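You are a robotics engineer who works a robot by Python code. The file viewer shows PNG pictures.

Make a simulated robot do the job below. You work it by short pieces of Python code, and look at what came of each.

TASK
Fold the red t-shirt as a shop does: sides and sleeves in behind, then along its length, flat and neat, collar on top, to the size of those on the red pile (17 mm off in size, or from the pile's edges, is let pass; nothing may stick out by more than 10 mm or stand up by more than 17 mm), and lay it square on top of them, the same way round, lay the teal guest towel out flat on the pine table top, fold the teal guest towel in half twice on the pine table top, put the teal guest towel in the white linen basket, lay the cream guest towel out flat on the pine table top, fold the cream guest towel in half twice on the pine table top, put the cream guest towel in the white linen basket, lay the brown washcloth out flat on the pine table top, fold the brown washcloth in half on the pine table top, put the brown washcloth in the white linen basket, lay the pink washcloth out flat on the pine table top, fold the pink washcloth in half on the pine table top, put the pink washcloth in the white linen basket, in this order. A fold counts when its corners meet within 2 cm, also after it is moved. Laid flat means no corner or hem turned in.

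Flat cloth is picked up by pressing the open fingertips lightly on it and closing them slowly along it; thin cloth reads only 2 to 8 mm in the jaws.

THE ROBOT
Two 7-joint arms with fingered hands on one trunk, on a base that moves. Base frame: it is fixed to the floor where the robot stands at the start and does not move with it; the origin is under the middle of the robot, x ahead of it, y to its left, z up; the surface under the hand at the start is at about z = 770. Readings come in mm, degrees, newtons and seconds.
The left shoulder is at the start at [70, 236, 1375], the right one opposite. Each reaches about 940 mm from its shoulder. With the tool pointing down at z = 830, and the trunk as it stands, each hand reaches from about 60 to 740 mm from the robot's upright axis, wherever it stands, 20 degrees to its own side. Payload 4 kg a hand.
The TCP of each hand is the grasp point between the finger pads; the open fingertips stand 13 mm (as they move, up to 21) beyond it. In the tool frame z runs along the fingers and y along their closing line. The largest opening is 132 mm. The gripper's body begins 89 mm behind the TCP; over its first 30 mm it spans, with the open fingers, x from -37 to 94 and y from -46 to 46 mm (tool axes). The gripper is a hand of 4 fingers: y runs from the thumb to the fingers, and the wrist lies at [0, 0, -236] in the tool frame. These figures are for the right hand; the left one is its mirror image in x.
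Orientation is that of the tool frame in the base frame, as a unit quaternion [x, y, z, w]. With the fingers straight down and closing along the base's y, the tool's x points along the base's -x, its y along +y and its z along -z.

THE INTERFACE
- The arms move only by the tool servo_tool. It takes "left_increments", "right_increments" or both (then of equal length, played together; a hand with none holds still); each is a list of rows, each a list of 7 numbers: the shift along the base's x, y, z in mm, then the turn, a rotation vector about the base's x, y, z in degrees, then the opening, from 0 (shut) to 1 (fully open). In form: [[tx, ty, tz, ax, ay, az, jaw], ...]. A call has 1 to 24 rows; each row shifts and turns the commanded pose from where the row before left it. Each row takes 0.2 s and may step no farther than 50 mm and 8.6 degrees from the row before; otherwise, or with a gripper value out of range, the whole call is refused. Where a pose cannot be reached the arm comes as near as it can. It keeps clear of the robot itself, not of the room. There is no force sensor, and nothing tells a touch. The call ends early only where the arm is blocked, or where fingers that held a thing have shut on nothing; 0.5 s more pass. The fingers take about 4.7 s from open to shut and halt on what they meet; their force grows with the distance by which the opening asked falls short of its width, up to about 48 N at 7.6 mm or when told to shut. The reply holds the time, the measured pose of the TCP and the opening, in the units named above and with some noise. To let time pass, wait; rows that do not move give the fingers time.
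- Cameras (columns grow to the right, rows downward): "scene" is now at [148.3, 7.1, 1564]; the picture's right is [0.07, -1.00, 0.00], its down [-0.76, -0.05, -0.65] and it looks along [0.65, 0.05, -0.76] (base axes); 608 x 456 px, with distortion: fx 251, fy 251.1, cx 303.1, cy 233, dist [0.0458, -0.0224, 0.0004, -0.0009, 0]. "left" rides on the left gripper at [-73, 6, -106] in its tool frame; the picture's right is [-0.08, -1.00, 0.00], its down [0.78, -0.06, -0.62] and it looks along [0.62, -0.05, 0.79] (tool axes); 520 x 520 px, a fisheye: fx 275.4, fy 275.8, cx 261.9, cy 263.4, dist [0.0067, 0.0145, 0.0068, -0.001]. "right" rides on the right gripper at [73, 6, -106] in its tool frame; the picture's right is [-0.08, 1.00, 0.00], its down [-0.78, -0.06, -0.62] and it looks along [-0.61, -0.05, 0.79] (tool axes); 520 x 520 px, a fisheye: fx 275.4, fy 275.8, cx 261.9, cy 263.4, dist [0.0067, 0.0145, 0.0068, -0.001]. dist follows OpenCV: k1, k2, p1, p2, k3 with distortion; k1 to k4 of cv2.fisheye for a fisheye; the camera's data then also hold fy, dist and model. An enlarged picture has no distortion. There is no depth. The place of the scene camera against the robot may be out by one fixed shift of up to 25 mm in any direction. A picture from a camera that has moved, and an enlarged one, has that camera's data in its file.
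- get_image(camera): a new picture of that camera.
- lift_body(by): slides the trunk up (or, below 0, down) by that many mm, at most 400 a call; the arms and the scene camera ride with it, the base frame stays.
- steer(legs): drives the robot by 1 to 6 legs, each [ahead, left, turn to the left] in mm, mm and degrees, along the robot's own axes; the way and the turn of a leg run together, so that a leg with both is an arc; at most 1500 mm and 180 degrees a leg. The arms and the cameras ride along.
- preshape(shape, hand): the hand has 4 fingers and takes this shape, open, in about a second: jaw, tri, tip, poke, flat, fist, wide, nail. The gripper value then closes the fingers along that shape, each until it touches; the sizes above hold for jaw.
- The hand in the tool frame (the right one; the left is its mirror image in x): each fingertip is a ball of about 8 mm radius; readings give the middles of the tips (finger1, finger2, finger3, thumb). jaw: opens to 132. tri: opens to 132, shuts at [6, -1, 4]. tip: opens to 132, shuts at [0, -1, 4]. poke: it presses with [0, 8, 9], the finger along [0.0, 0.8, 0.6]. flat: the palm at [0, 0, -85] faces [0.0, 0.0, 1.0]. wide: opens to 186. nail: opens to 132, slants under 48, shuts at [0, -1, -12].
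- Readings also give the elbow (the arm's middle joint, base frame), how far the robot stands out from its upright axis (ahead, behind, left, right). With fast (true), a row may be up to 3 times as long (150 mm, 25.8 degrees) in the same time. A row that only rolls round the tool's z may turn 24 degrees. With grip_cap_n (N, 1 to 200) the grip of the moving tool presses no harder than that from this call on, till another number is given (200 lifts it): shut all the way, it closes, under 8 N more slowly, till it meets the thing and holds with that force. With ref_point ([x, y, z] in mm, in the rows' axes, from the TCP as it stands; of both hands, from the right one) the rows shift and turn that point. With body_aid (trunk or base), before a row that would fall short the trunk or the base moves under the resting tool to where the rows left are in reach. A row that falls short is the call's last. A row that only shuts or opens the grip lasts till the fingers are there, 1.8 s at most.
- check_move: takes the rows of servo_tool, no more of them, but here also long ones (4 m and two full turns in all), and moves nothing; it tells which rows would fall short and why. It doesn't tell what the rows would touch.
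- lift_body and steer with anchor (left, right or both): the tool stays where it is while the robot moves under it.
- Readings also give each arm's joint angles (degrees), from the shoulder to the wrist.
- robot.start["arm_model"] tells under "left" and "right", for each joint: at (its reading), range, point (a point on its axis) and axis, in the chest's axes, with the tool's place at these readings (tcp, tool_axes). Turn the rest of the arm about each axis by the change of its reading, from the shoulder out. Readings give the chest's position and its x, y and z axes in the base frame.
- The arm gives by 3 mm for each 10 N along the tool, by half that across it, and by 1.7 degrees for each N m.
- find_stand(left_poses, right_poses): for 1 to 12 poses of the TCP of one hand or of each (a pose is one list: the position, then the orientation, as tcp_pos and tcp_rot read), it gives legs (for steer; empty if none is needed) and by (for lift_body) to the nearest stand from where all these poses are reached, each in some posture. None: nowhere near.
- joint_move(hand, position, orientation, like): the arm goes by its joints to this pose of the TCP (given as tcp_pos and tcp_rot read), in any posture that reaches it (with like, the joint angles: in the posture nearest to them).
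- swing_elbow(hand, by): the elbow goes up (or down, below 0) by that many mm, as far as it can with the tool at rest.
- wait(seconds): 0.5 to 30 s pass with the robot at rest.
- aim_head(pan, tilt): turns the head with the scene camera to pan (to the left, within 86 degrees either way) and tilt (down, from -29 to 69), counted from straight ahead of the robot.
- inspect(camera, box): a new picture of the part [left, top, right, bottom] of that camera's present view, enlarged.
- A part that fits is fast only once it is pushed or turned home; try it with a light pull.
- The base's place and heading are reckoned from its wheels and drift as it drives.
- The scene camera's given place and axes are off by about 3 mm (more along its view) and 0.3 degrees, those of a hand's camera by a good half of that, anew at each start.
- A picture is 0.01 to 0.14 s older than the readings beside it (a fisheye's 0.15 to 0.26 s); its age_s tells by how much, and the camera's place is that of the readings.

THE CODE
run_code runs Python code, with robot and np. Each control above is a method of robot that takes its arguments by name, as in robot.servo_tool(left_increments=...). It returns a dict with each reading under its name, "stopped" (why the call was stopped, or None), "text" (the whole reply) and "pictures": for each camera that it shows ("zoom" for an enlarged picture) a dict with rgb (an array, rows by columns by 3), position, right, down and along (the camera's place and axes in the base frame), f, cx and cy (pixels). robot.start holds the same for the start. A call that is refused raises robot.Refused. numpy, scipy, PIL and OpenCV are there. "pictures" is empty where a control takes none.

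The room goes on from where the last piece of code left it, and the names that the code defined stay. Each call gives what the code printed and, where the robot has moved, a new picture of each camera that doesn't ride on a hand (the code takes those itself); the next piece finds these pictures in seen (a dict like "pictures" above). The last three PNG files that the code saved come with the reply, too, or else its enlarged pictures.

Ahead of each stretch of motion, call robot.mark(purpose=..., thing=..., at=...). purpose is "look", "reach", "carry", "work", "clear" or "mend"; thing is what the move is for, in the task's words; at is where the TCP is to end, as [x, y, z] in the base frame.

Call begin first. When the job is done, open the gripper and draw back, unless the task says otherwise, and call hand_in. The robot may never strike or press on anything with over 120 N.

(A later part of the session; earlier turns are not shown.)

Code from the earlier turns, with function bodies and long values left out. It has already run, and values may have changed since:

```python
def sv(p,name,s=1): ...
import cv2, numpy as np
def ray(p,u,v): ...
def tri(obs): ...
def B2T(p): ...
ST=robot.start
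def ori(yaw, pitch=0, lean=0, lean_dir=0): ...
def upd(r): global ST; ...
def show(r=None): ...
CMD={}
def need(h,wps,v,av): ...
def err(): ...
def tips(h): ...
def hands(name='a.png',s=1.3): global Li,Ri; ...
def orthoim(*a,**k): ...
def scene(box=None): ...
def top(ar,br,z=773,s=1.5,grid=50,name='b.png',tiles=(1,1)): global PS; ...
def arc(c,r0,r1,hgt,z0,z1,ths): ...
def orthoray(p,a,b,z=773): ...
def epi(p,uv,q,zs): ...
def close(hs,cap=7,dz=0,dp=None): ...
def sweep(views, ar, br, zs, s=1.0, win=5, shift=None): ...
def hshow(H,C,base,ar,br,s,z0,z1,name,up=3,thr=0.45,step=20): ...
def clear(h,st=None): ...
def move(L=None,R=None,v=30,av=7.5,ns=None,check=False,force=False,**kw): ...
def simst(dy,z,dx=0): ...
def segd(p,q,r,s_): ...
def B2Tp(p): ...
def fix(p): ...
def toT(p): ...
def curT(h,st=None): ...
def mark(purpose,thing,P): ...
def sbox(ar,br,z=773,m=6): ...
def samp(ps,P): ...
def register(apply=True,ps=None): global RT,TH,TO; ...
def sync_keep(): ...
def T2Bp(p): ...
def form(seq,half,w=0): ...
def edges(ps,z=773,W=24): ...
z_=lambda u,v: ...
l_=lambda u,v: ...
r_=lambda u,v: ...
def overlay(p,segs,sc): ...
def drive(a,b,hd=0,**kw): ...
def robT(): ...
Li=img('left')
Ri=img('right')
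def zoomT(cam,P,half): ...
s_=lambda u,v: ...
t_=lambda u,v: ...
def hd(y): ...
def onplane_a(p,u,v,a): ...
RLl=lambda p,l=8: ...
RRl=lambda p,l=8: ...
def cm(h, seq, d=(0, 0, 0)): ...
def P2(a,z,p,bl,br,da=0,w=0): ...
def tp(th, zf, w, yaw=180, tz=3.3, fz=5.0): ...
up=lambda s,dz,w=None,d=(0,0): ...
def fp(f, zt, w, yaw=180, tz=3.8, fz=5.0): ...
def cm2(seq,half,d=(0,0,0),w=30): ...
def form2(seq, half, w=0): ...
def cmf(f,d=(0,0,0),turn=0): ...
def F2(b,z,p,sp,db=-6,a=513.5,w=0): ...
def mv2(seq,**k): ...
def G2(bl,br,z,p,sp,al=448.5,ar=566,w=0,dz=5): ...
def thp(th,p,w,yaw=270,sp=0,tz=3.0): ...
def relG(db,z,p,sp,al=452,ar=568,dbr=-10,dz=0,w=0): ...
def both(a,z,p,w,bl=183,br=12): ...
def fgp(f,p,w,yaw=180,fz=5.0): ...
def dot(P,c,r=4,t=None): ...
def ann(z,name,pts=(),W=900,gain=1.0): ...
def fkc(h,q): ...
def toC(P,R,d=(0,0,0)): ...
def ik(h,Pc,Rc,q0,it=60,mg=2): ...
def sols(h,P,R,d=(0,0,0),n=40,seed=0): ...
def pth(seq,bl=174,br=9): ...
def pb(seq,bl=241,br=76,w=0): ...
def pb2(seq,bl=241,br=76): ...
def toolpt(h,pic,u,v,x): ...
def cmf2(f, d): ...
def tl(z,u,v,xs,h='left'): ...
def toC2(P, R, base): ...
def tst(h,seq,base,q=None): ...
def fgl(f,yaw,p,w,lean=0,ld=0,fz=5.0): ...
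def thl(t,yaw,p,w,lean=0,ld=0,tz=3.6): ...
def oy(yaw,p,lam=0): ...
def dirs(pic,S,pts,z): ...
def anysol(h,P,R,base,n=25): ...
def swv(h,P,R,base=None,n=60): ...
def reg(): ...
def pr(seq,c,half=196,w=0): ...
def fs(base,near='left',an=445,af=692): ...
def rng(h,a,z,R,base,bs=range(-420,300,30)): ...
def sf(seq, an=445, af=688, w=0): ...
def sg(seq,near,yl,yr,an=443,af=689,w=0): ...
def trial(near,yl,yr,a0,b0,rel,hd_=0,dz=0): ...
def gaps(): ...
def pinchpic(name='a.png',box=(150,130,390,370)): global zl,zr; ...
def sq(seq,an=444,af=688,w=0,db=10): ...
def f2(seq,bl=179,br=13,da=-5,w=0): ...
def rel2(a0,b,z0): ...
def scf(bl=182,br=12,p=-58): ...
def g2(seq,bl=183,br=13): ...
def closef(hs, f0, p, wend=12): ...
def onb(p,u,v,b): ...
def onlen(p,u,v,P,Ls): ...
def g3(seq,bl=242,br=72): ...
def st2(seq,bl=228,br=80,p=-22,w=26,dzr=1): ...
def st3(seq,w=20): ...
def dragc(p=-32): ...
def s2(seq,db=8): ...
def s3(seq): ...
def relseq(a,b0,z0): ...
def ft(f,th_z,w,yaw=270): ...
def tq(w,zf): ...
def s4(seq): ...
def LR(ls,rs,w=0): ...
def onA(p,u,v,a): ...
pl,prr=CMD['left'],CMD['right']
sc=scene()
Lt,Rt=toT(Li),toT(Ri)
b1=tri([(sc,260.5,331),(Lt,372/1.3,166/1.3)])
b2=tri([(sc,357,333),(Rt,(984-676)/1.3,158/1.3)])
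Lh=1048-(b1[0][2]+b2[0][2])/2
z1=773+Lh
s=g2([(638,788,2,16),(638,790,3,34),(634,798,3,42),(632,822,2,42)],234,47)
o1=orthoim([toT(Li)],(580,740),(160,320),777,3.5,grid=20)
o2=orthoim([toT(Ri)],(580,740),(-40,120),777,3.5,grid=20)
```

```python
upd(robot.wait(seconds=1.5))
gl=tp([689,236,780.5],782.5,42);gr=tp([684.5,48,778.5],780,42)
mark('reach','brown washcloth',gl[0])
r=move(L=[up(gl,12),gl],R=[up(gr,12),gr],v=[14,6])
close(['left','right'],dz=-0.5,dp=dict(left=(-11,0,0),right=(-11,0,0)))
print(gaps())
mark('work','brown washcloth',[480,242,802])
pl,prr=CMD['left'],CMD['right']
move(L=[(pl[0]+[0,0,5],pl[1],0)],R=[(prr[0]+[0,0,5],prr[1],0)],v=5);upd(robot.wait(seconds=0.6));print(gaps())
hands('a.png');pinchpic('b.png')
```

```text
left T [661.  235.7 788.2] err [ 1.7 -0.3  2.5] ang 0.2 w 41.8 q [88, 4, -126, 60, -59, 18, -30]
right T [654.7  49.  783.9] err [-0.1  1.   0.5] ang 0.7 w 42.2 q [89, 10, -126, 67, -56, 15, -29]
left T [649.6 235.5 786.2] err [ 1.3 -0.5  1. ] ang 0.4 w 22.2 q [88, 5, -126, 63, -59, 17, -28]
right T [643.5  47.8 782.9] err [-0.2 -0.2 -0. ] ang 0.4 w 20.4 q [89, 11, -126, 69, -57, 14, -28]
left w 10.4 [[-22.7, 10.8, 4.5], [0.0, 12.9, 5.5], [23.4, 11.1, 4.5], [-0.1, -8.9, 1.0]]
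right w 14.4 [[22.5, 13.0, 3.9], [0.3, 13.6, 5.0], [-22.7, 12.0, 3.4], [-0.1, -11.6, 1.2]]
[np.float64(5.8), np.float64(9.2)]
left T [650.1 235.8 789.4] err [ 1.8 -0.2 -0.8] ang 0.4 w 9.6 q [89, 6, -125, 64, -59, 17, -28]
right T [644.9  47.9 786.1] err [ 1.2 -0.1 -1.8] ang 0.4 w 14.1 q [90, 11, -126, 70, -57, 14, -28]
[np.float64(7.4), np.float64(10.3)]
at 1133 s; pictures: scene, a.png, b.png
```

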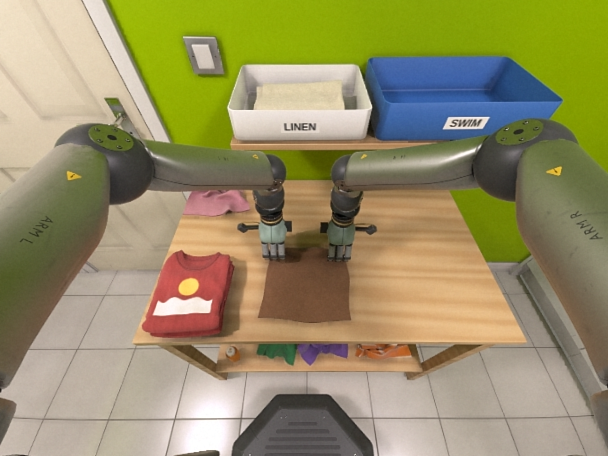

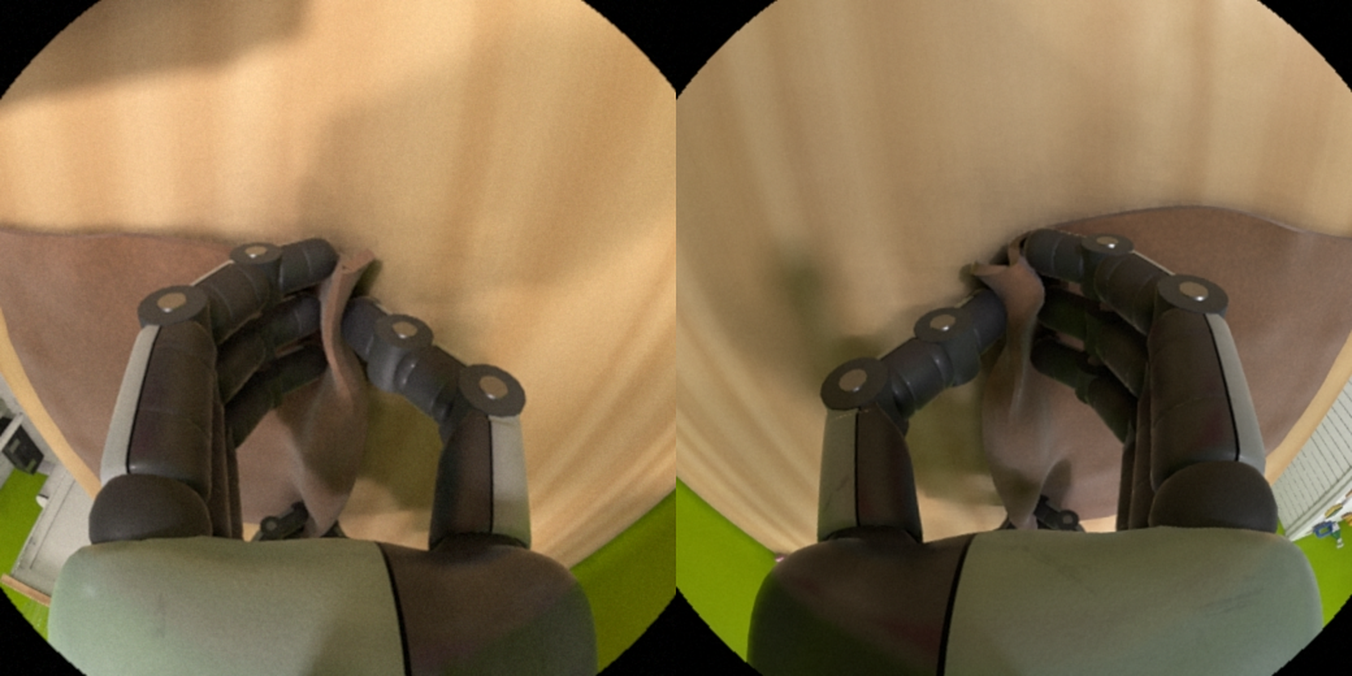

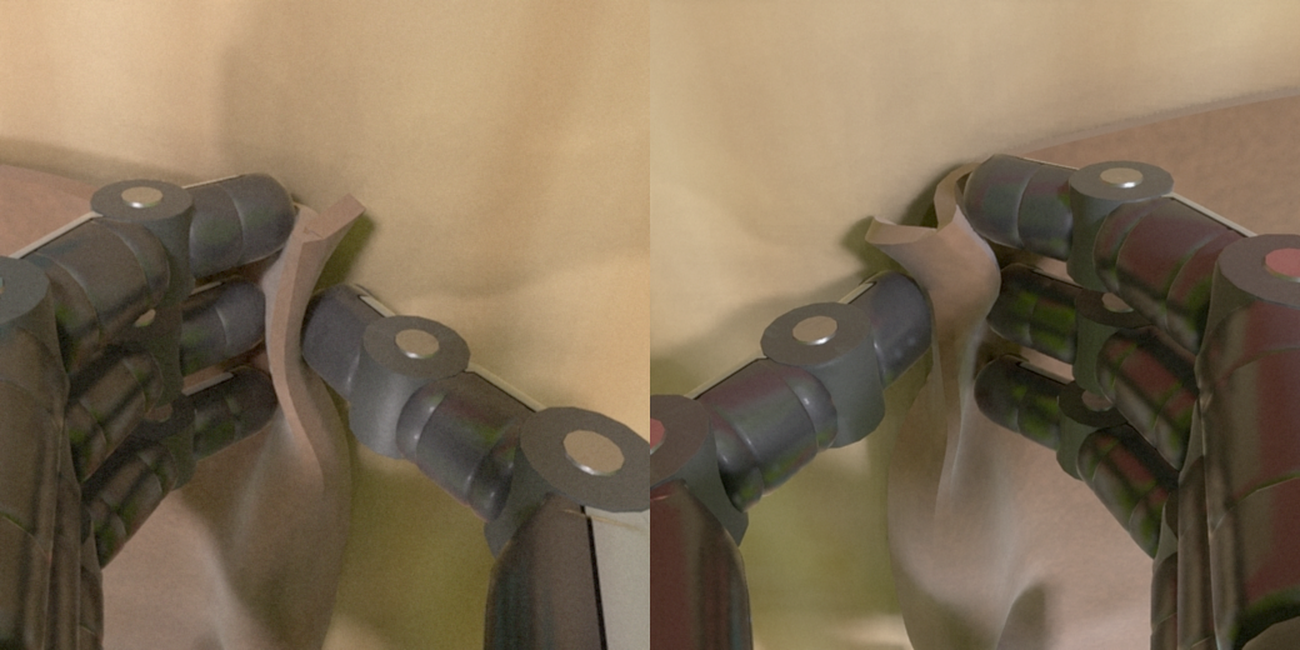

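```python
def nearedge(ar=(395,520),br=(-20,310),z=777,thr=None):
    raw=top(ar,br,z=z,s=3,grid=0,name='t.png').astype(float)
    g=raw[...,1]
    thr=thr or (np.median(g[:30,200:-200])+np.median(g[-12:,200:-200]))/2
    m=g<thr;out=[]
    for b in range(br[1]-30,br[0]+20,-10):
        col=m[:,int((br[1]-b)*3)]
        k=np.where(col)[0]
        out.append((b,round(ar[1]-k.max()/3,1) if len(k)>5 else None))
    return out
ne=nearedge();print(ne);d=dict(ne)
eL=d[240]+3;eR=(d[50]+d[60])/2+3;print(eL,eR)
assert 435<eL<460 and 425<eR<455
tL,tR=eL+40,eR+40
s=LR([(645,236,806,2),(622,238,832,0),(588,240,850,-4),(tL+66,241,848,-8),(tL+40,242,834,-12),(tL+22,242,818,-14)],
     [(640,48,805,2),(616,49,831,0),(581,51,849,-4),(tR+66,52,848,-8),(tR+40,53,834,-12),(tR+22,53,818,-14)])
move(**s,v=[8,12,14,14,12,10]);upd(robot.wait(seconds=0.5))
print(gaps());hands('a.png')
a1=orthoim([toT(Li)],(400,620),(160,310),779,3.5,grid=20)
a2=orthoim([toT(Ri)],(400,620),(-10,140),779,3.5,grid=20)
sv((255*(np.hstack([a1,a2])/255.)**(1/1.4)).astype(np.uint8),'c.png',1.0)
print(toT(Li)['position'],toT(Ri)['position'])
```

```text
[(280, None), (270, np.float64(443.3)), (260, np.float64(441.3)), (250, np.float64(440.3)), (240, np.float64(440.0)), (230, np.float64(439.3)), (220, np.float64(437.0)), (210, np.float64(436.7)), (200, np.float64(434.7)), (190, np.float64(433.0)), (180, np.float64(431.7)), (170, np.float64(429.7)), (160, np.float64(428.7)), (150, np.float64(428.3)), (140, np.float64(427.3)), (130, np.float64(427.7)), (120, np.float64(428.0)), (110, np.float64(428.3)), (100, np.float64(428.7)), (90, np.float64(429.3)), (80, np.float64(430.0)), (70, np.float64(431.3)), (60, np.float64(432.0)), (50, np.float64(432.7)), (40, np.float64(433.0)), (30, np.float64(433.0)), (20, np.float64(459.7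)), (10, None)]
443.0 435.35
left T [506.4 241.6 816.6] err [ 1.4 -0.4 -1.4] ang 0.5 w 5.5 q [93, 19, -124, 116, -59, -24, 3]
right T [497.2  52.9 817.3] err [-0.2 -0.1 -0.7] ang 0.4 w 11.1 q [94, 21, -126, 119, -59, -27, 4]
[np.float64(7.2), np.float64(10.7)]
[476.2 314.6 918.8] [465.7 -20.8 919. ]
at 1138 s; pictures: scene, t.png, a.png, c.png
```

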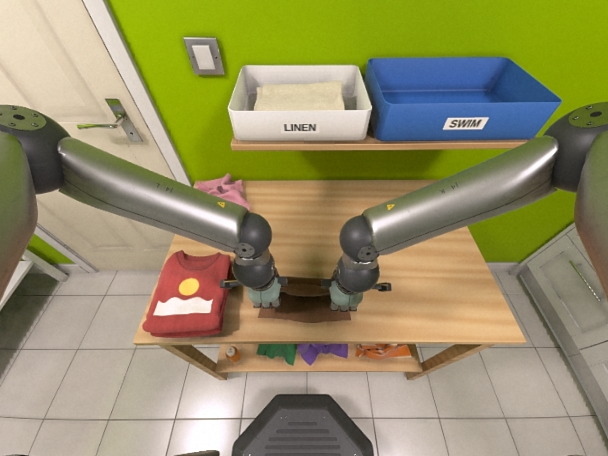

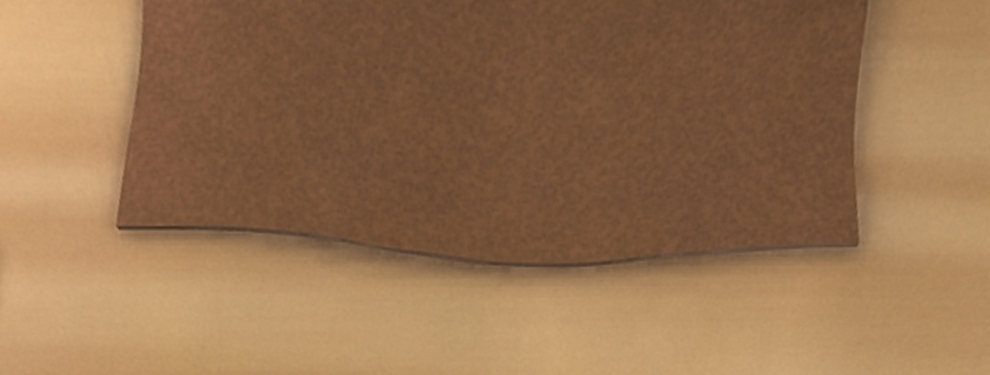

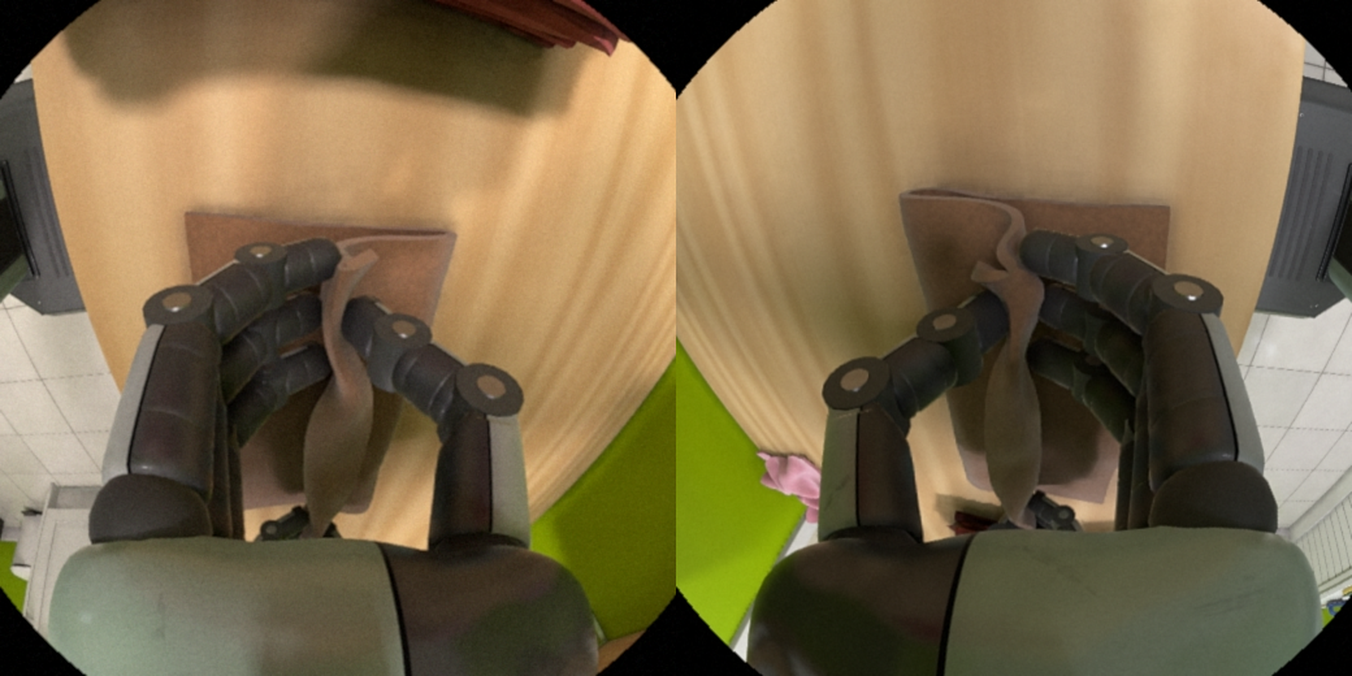

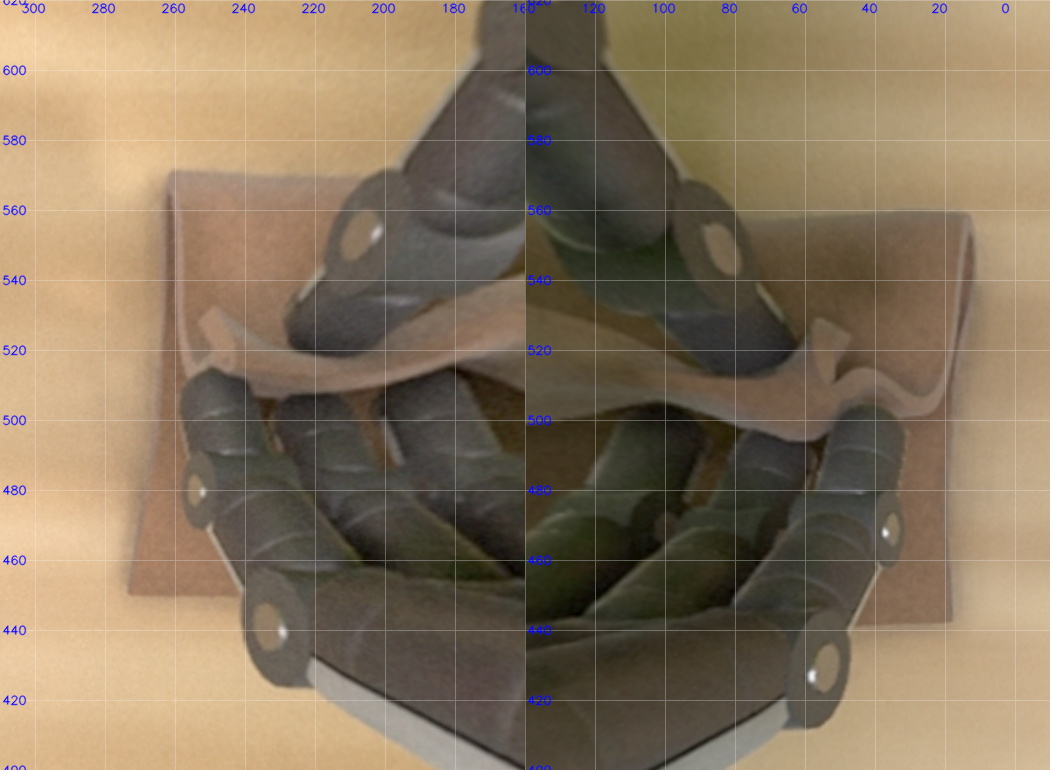

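```python
s=LR([(497,241,808,-15),(492,241,801,-15)],[(492,51,808,-15),(489,50,800,-15)])
move(**s,v=6)
mark('clear','brown washcloth',[470,241,828])
L=[thl([502,241,799],180,-8,20),thl([497,241,800],180,0,36),thl([497,241,808],180,2,44),thl([502,241,826],180,2,46)]
R=[thl([500,50,798],180,-8,22),thl([494,50,799],180,0,38),thl([494,50,807],180,2,46),thl([499,50,825],180,2,48)]
move(L=L,R=R,v=[7,7,8,12]);upd(robot.wait(seconds=0.8))
hands('a.png')
a1=orthoim([toT(Li)],(400,620),(160,310),780,3.5,grid=20)
a2=orthoim([toT(Ri)],(400,620),(-10,140),780,3.5,grid=20)
sv((255*(np.hstack([a1,a2])/255.)**(1/1.4)).astype(np.uint8),'c.png',1.0)
print(toT(Li)['position'],toT(Ri)['position'])
```

```text
left T [493.1 240.9 800.5] err [ 1.1 -0.1 -0.5] ang 0.6 w 5.5 q [91, 18, -125, 116, -59, -28, 4]
right T [489.4  50.3 798.6] err [ 0.4  0.3 -1.4] ang 0.3 w 8.5 q [92, 21, -127, 119, -57, -30, 3]
left T [470.9 241.  829.8] err [ 0.7  0.  -0.9] ang 0.4 w 43.7 q [95, 20, -120, 113, -62, -4, 0]
right T [466.6  50.2 828.7] err [ 0.5  0.2 -1. ] ang 0.3 w 46.6 q [96, 24, -123, 116, -60, -6, -2]
[469.5 314.  936.5] [464.4 -24.  934.8]
at 1143 s; pictures: scene, a.png, c.png
```

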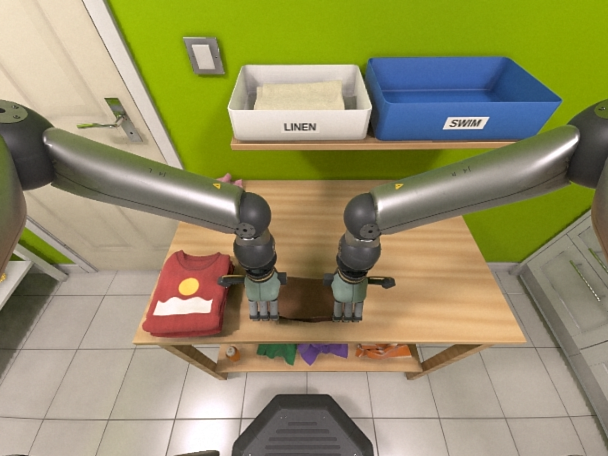

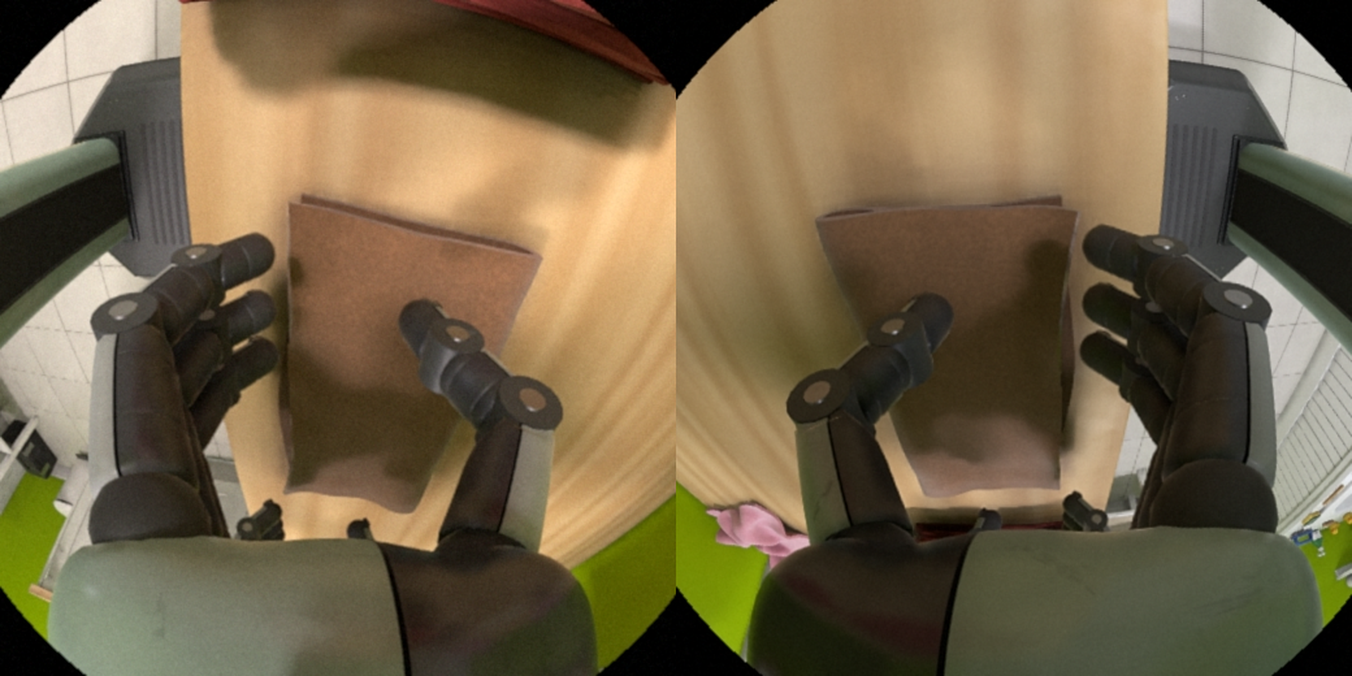

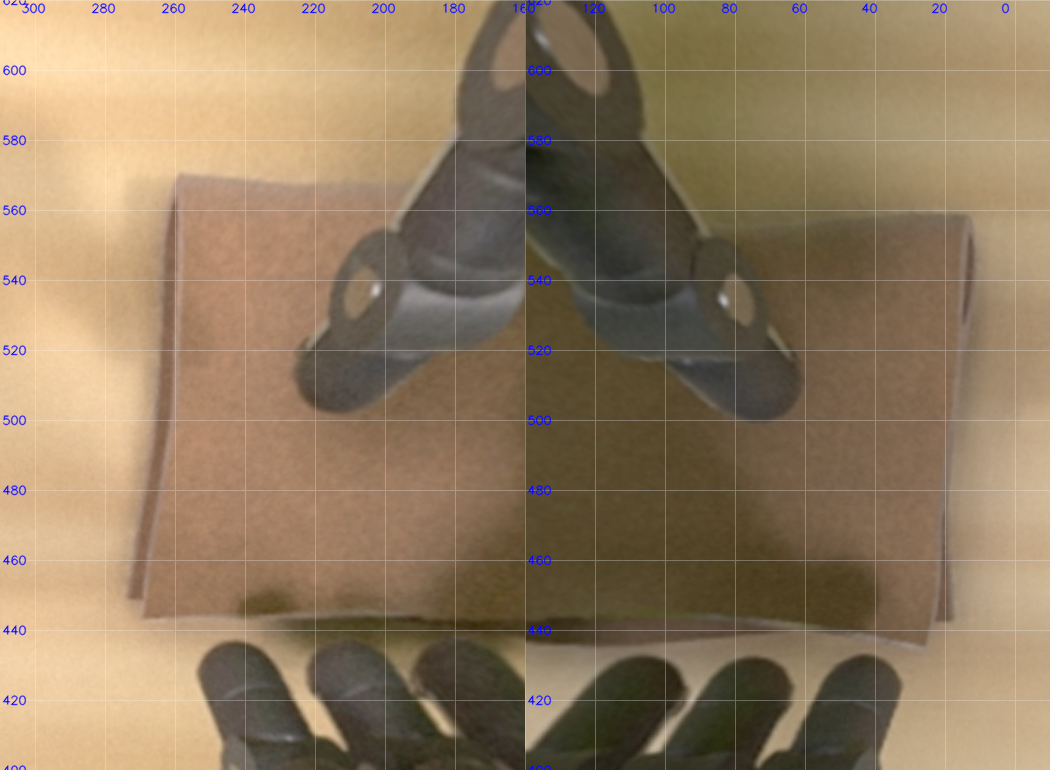

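```python
Lt=toT(Li);p_,R_=curT('left')
for nm,(u,v) in dict(DIP=(197,257),PIP=(118,312),tip=(255,255)).items():
    d=R_.T@ray(Lt,u/1.3,v/1.3);o=R_.T@(np.array(Lt['position'])-p_);x0=-33 if nm!='tip' else -23;print(nm,(o+d*(x0-o[0])/d[0]).round(1))
mark('carry','brown washcloth',[405,232,792])
L=[thl([514,232,802],180,7,38),thl([516,232,785.5],180,7,36),thl([430,232,785.5],180,7,36)]
R=[thl([510,56,800],180,7,38),thl([511,56,782.5],180,7,36),thl([433,56,782.5],180,7,36)]
move(L=L,R=R,v=[14,6,9]);upd(robot.wait(seconds=0.5));print(tips('left')[3],tips('right')[3])
hands('a.png')
a1=orthoim([toT(Li)],(330,550),(160,310),778,3.5,grid=20)
a2=orthoim([toT(Ri)],(330,550),(-10,140),778,3.5,grid=20)
sv((255*(np.hstack([a1,a2])/255.)**(1/1.4)).astype(np.uint8),'c.png',1.0)
```

```text
DIP [-33.   41.5 -21.5]
PIP [-33.   51.  -49.2]
tip [-23.   30.6   2.4]
left T [406.9 231.  793.4] err [ 3.3 -1.   1. ] ang 0.3 w 35.5 q [89, 18, -122, 115, -60, -8, 4]
right T [407.8  56.  789.3] err [ 1.1  0.  -0.1] ang 0.4 w 30.3 q [90, 22, -124, 117, -58, -9, 1]
[433.1 231.3 786.9] [431.1  55.8 783.6]
at 1147 s; pictures: scene, a.png, c.png
```

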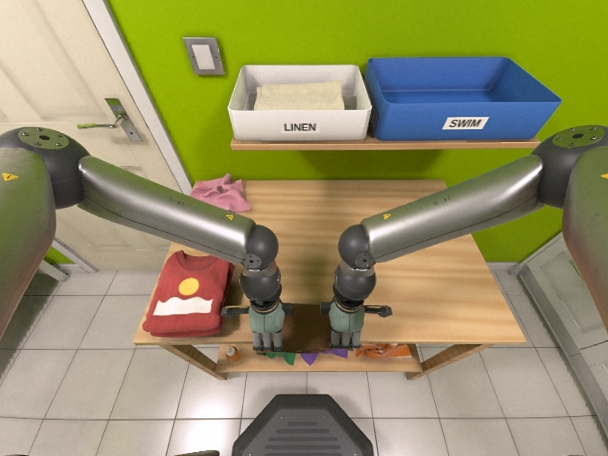

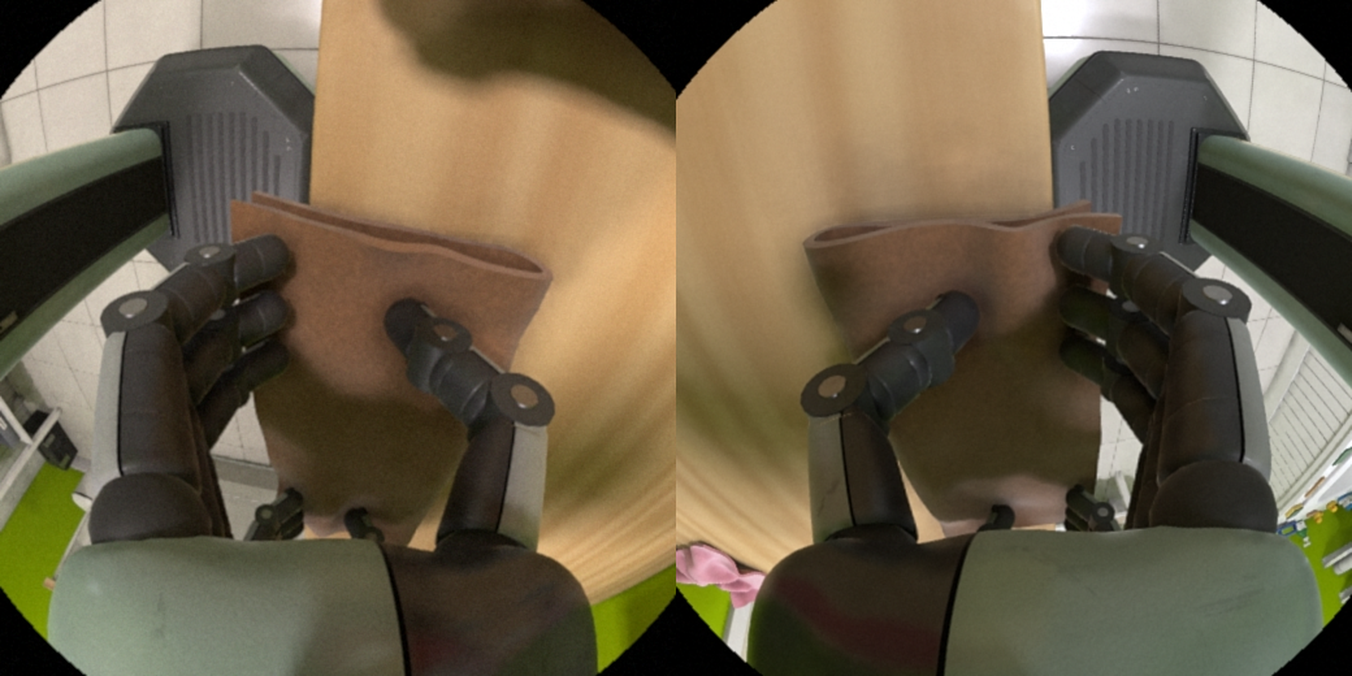

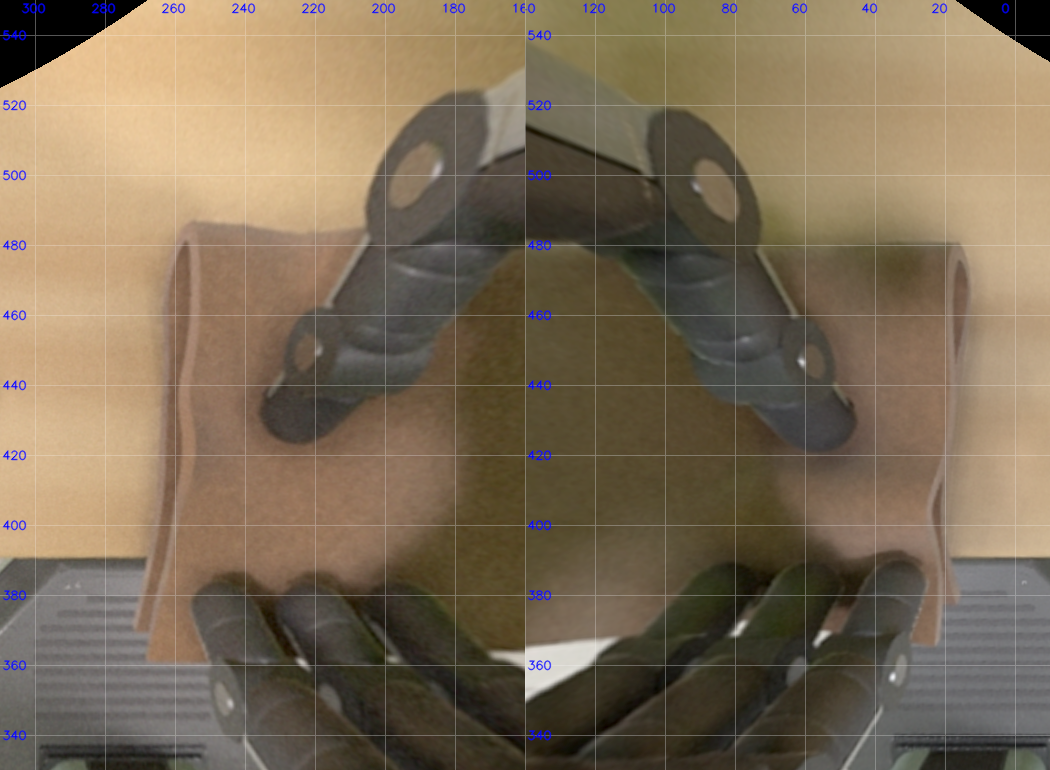

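```python
mark('reach','brown washcloth',[352,234,790])
L=[thl([430,232,797],180,6,40),thl([420,234,828],180,-8,44)]
R=[thl([432,56,795],180,6,40),thl([420,54,828],180,-8,44)]
move(L=L,R=R,v=[6,15]);upd(robot.wait(seconds=0.5))
hands('a.png')
a1=orthoim([toT(Li)],(330,550),(160,310),778,3.5,grid=20)
a2=orthoim([toT(Ri)],(330,550),(-10,140),778,3.5,grid=20)
sv((255*(np.hstack([a1,a2])/255.)**(1/1.4)).astype(np.uint8),'c.png',1.0)
drive(-19,148,0)
upd(robot.lift_body(by=float(1378-ST['chest position'][2]),anchor='both'));sync_keep();show()
bl,br=238,50
s=g2([(312,798,-26,44,4),(324,764,-45,48,4),(336,742,-56,52,2),(347,737,-58,52)],bl,br)
print(cmf(s))
move(**s,v=16);upd(robot.wait(seconds=0.5));print(tips('left'),tips('right'))
hands('a.png')
zl=zoomT('left',[365,262,770],50);zr=zoomT('right',[365,26,770],50)
sv(np.hstack([(255*(z['rgb']/255.)**(1/1.5)).astype(np.uint8) for z in(zl,zr)]),'b.png',1.3)
```

```text
left T [390.2 234.2 826.7] err [ 1.4  0.2 -0.6] ang 0.5 w 43.7 q [92, 14, -122, 130, -66, -26, 22]
right T [389.9  54.2 826.6] err [ 1.1  0.2 -0.7] ang 0.4 w 42.2 q [94, 18, -126, 133, -64, -27, 20]
leg [-79.4  -7.8  -0.1] stopped None now [-17.3 147.1   0.2]
t 1152.6 stopped None base [-8.1, 149.2, -1.4] chest [-3.2, 148.9, 1378.6]
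left T [310.6 225.6 825.6] y [-0.99, -0.0, -0.13] z [0.13, 0.0, -0.99] w 43.7 q [78.9, 12.7, -130.4, 115.0, -55.1, -34.4, 7.9] elb [ 391.2  439.1 1293. ]
right T [310.2  45.5 825.3] y [-0.99, -0.01, -0.14] z [0.14, 0.0, -0.99] w 42.2 q [79.9, 16.5, -132.9, 117.6, -52.2, -36.7, 5.0] elb [ 390.7 -162.4 1298. ]
ok
left T [361.3 237.4 768.8] err [ 0.5 -0.6  0.3] ang 0.1 w 51.1 q [54, 3, -143, 93, -51, -97, 15]
right T [361.2  49.8 768.3] err [ 0.4 -0.2  0.8] ang 0.2 w 50.3 q [54, 4, -145, 94, -46, -97, 12]
[[348.6 260.5 738.6]
 [348.3 237.7 737.7]
 [347.7 214.2 737.4]
 [383.6 236.7 796.3]] [[347.6  26.6 737.8]
 [348.5  49.2 735.8]
 [347.8  72.4 738.2]
 [382.2  49.9 795.3]]
at 1155 s; pictures: scene, c.png, a.png, b.png
```

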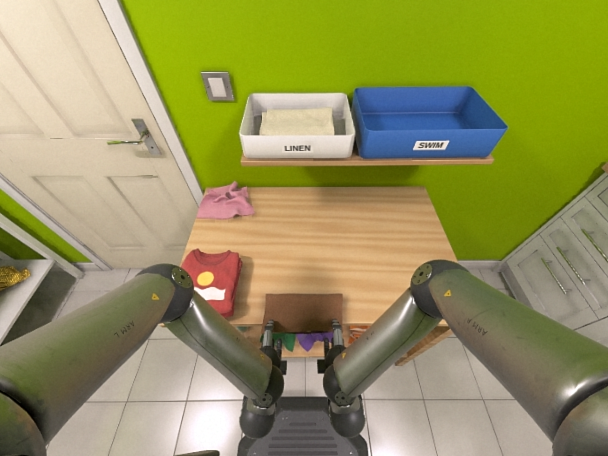

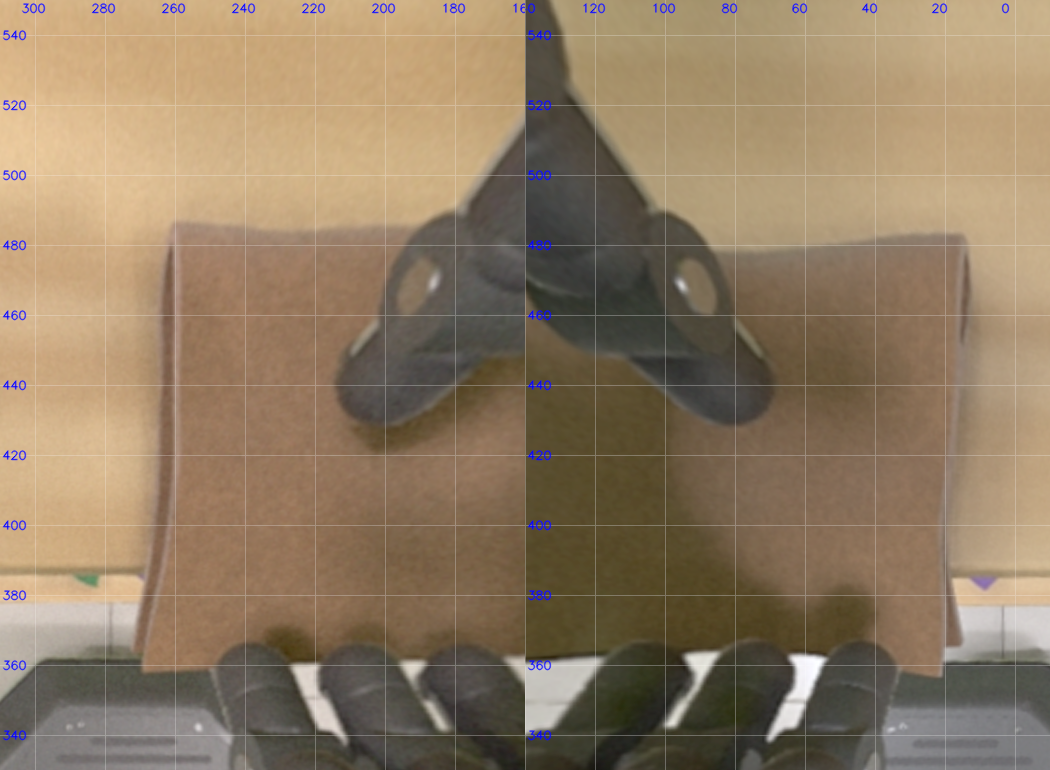

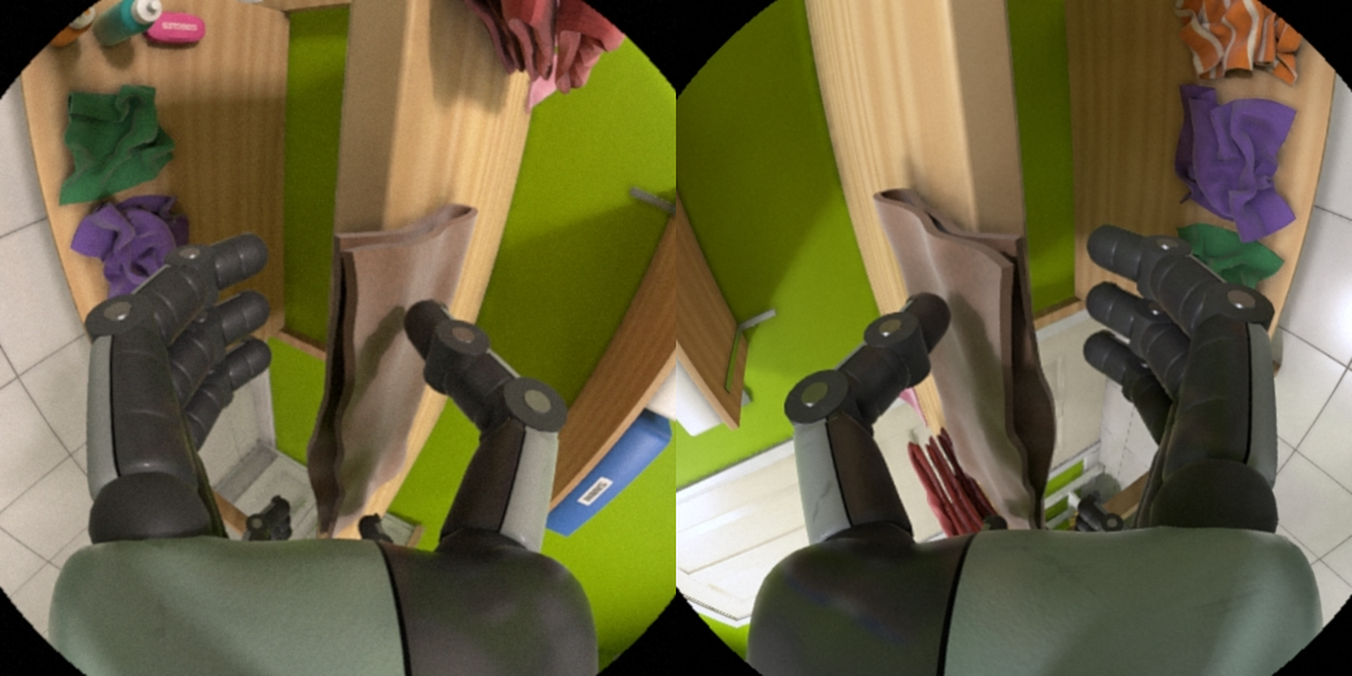

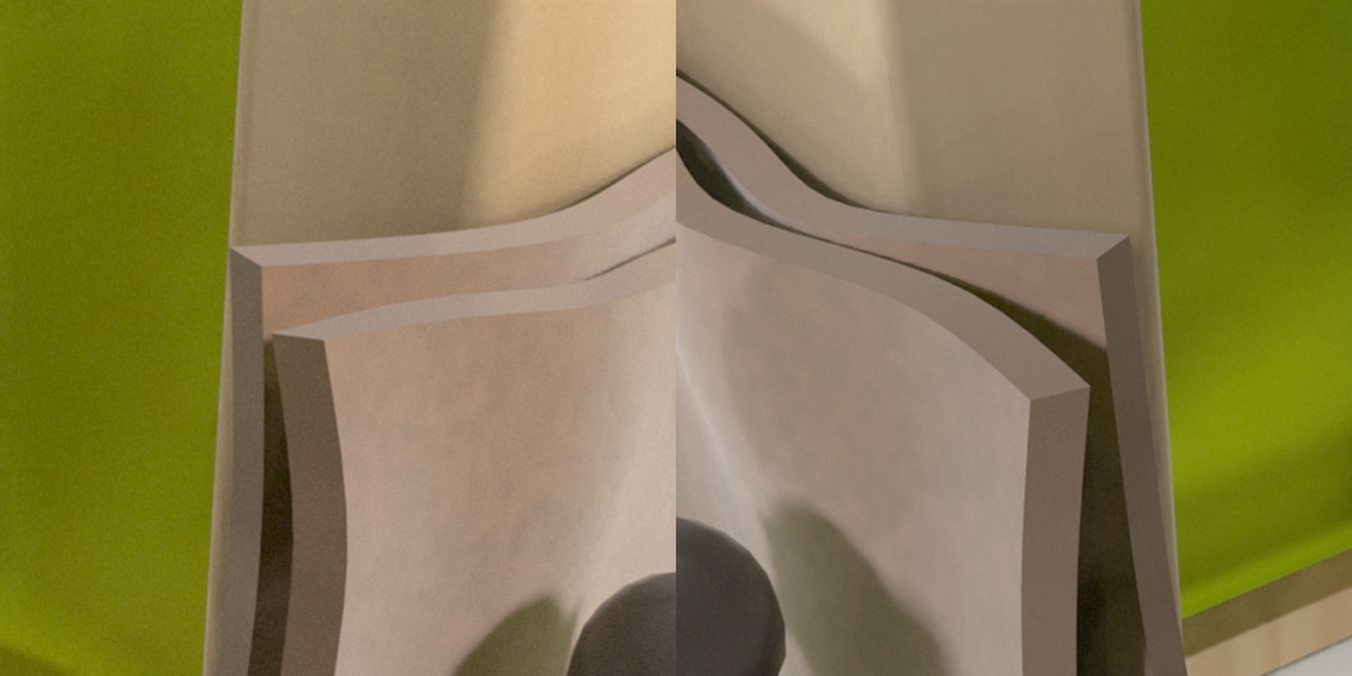

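```python
bl,br=238,50
s=g2([(375,741,-58,48),(378,754,-58,38),(378,766,-58,27),(378,771,-58,20)],bl,br)
mark('reach','brown washcloth',s['L'][-1][0])
move(**s,v=8)
closef(['left','right'],dict(left=[378,bl,772],right=[378,br,771]),-58,wend=7)
print(tips('left'),tips('right'))
hands('a.png');pinchpic('b.png')
```

```text
left T [383.6 237.9 789.3] err [ 0.3 -0.1  0.4] ang 0.2 w 22.9 q [57, 5, -141, 96, -53, -96, 14]
right T [383.6  49.9 788.5] err [ 0.3 -0.1  0.6] ang 0.3 w 24.8 q [58, 6, -143, 97, -48, -96, 10]
left T [379.7 237.5 785.2] err [-0.2 -0.5  0.8] ang 0.2 w 0.0 q [57, 5, -142, 96, -52, -96, 14]
right T [379.4  49.5 784.3] err [-0.4 -0.5  0.9] ang 0.3 w 0.0 q [58, 5, -144, 97, -47, -96, 11]
[np.float64(5.9), np.float64(4.2)] None
[[383.2 261.3 782.3]
 [380.4 237.2 773.5]
 [381.6 214.2 780.4]
 [389.3 237.9 793.7]] [[383.   26.9 781.9]
 [380.2  49.3 773.2]
 [382.5  72.4 779.5]
 [388.5  49.7 791.8]]
at 1160 s; pictures: scene, a.png, b.png
```

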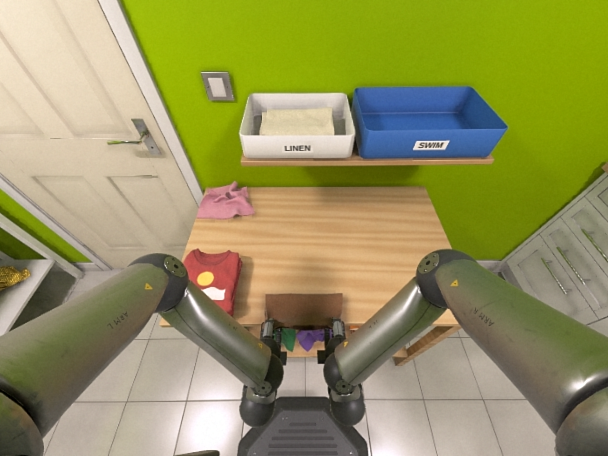

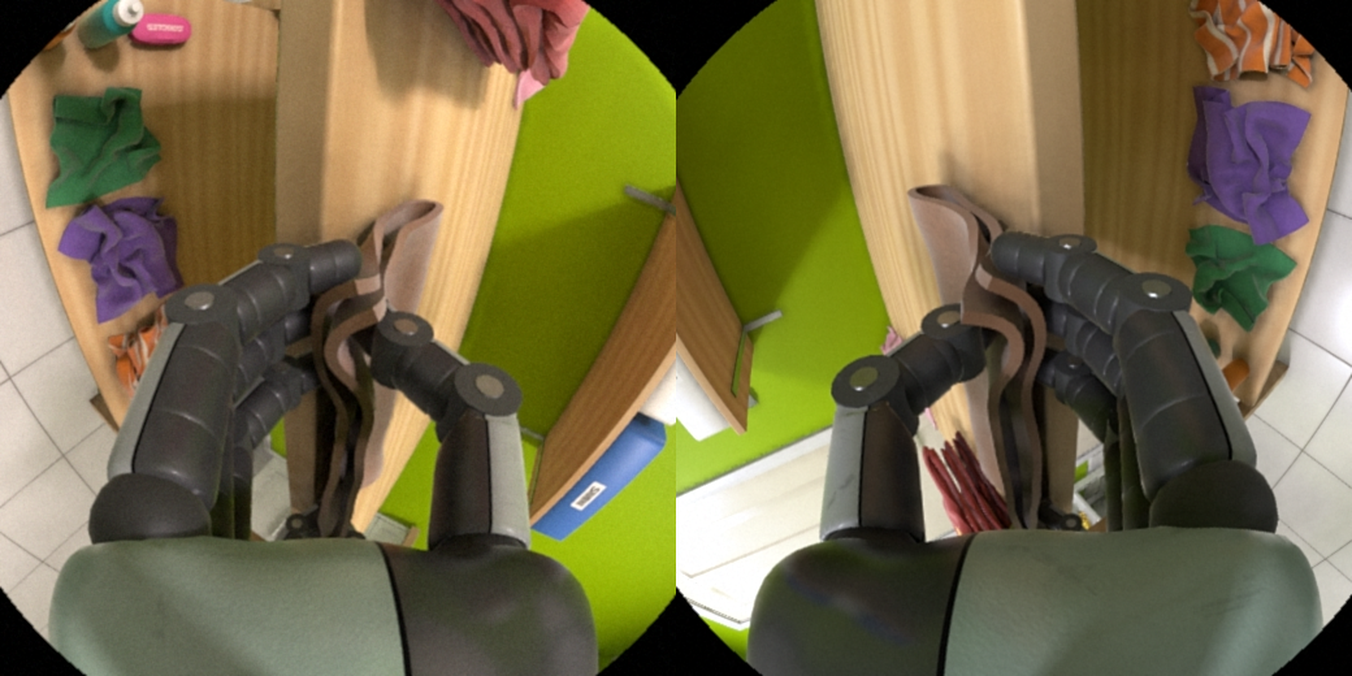

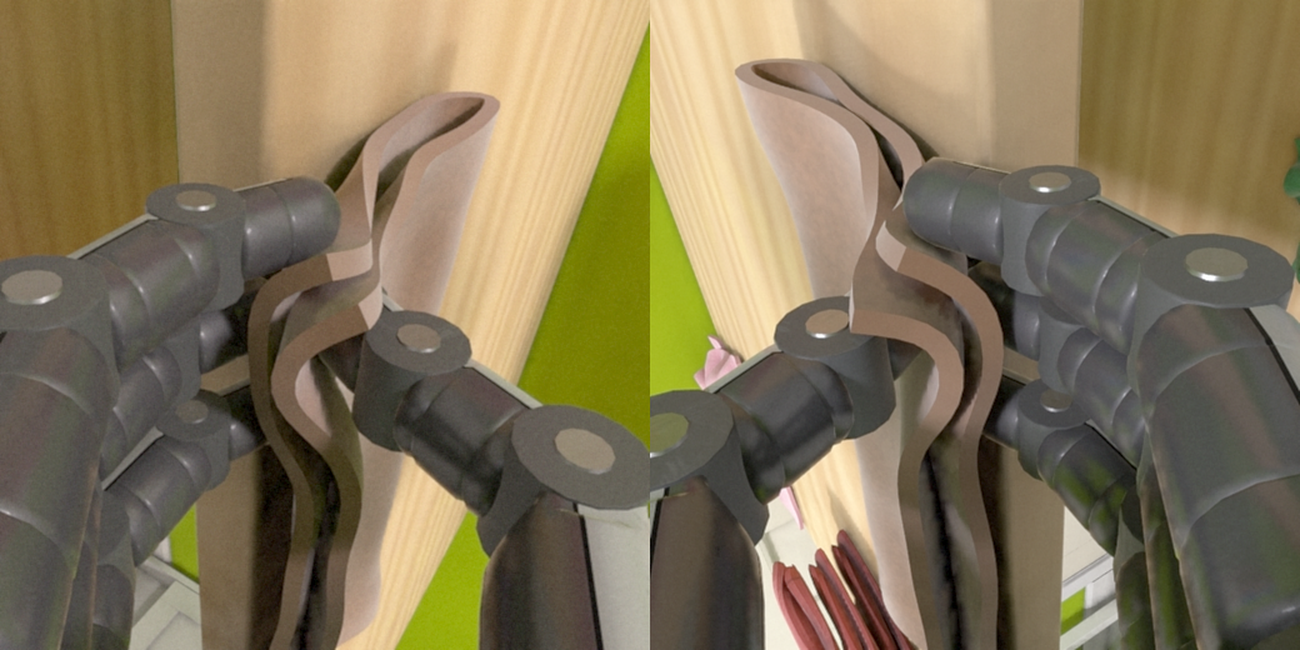

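```python
mark('carry','brown washcloth',[835,252,1166])
move(**pb([(381,794,-58),(388,812,-56)],238,50),v=8);print(gaps())
upd(robot.lift_body(by=77.0));sync_keep()
move(**pb([(425,925,-48),(475,955,-42),(540,985,-36)],240,52),v=20);print(gaps())
drive(62,157,0);print(gaps())
s=pb([(630,1150,-40),(642,1270,-46),(700,1305,-48),(850,1305,-44),(900,1290,-38),(915,1268,-34)],252,64)
print(cmf(s))
move(**s,v=26);upd(robot.wait(seconds=1.0));print(gaps());show()
hands('a.png')
z=scene(sbox((750,1020),(-10,330),1160));ann(z,'b.png',[([a,b,1145],'red',str(a)) for a in(840,870,900,930,960) for b in(160,)])
print(toT(Li)['position'],toT(Ri)['position'])
```

```text
left T [388.3 237.5 813.2] err [ 0.3 -0.5  1.2] ang 0.4 w 0.0 q [59, 9, -137, 102, -54, -96, 10]
right T [387.8  49.2 812.4] err [-0.2 -0.8  0.4] ang 0.3 w 0.0 q [61, 10, -139, 103, -49, -96, 8]
[np.float64(5.9), np.float64(4.2)]
left T [540.3 240.1 984.6] err [ 0.3  0.1 -0.4] ang 0.2 w 0.0 q [85, 21, -123, 106, -50, -49, -13]
right T [539.7  52.  985.4] err [-0.3 -0.   0.4] ang 0.3 w 0.0 q [85, 22, -124, 106, -50, -49, -12]
[np.float64(4.4), np.float64(4.2)]
leg [79.1  9.7 -0.2] stopped None now [ 59.1 159.2  -0. ]
[np.float64(4.4), np.float64(4.2)]
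ok
left T [ 915.3  250.4 1268.2] err [ 0.3 -1.6  0.2] ang 0.4 w 0.0 q [105, 0, -119, 37, -56, 10, -45]
right T [ 915.1   64.4 1267.5] err [ 0.1  0.4 -0.5] ang 0.5 w 0.0 q [105, 1, -119, 38, -56, 9, -44]
[np.float64(4.4), np.float64(3.7)]
t 1178.3 stopped None base [68.1, 159.1, -1.6] chest [78.3, 156.0, 1455.2]
left T [ 914.9  250.9 1267.9] y [-0.83, -0.0, -0.56] z [0.56, 0.0, -0.83] w 0.0 q [105.2, 0.2, -119.3, 37.5, -56.5, 9.4, -44.7] elb [ 474.9  368.2 1531. ]
right T [ 915.2   64.3 1267.7] y [-0.83, -0.0, -0.56] z [0.56, 0.0, -0.83] w 0.0 q [105.3, 0.7, -119.4, 38.3, -56.2, 9.1, -44.5] elb [ 475.5  -52.8 1532.1]
[ 850.2  323.8 1352.5] [ 850.2   -9.8 1352.1]
at 1178 s; pictures: scene, a.png, b.png
```

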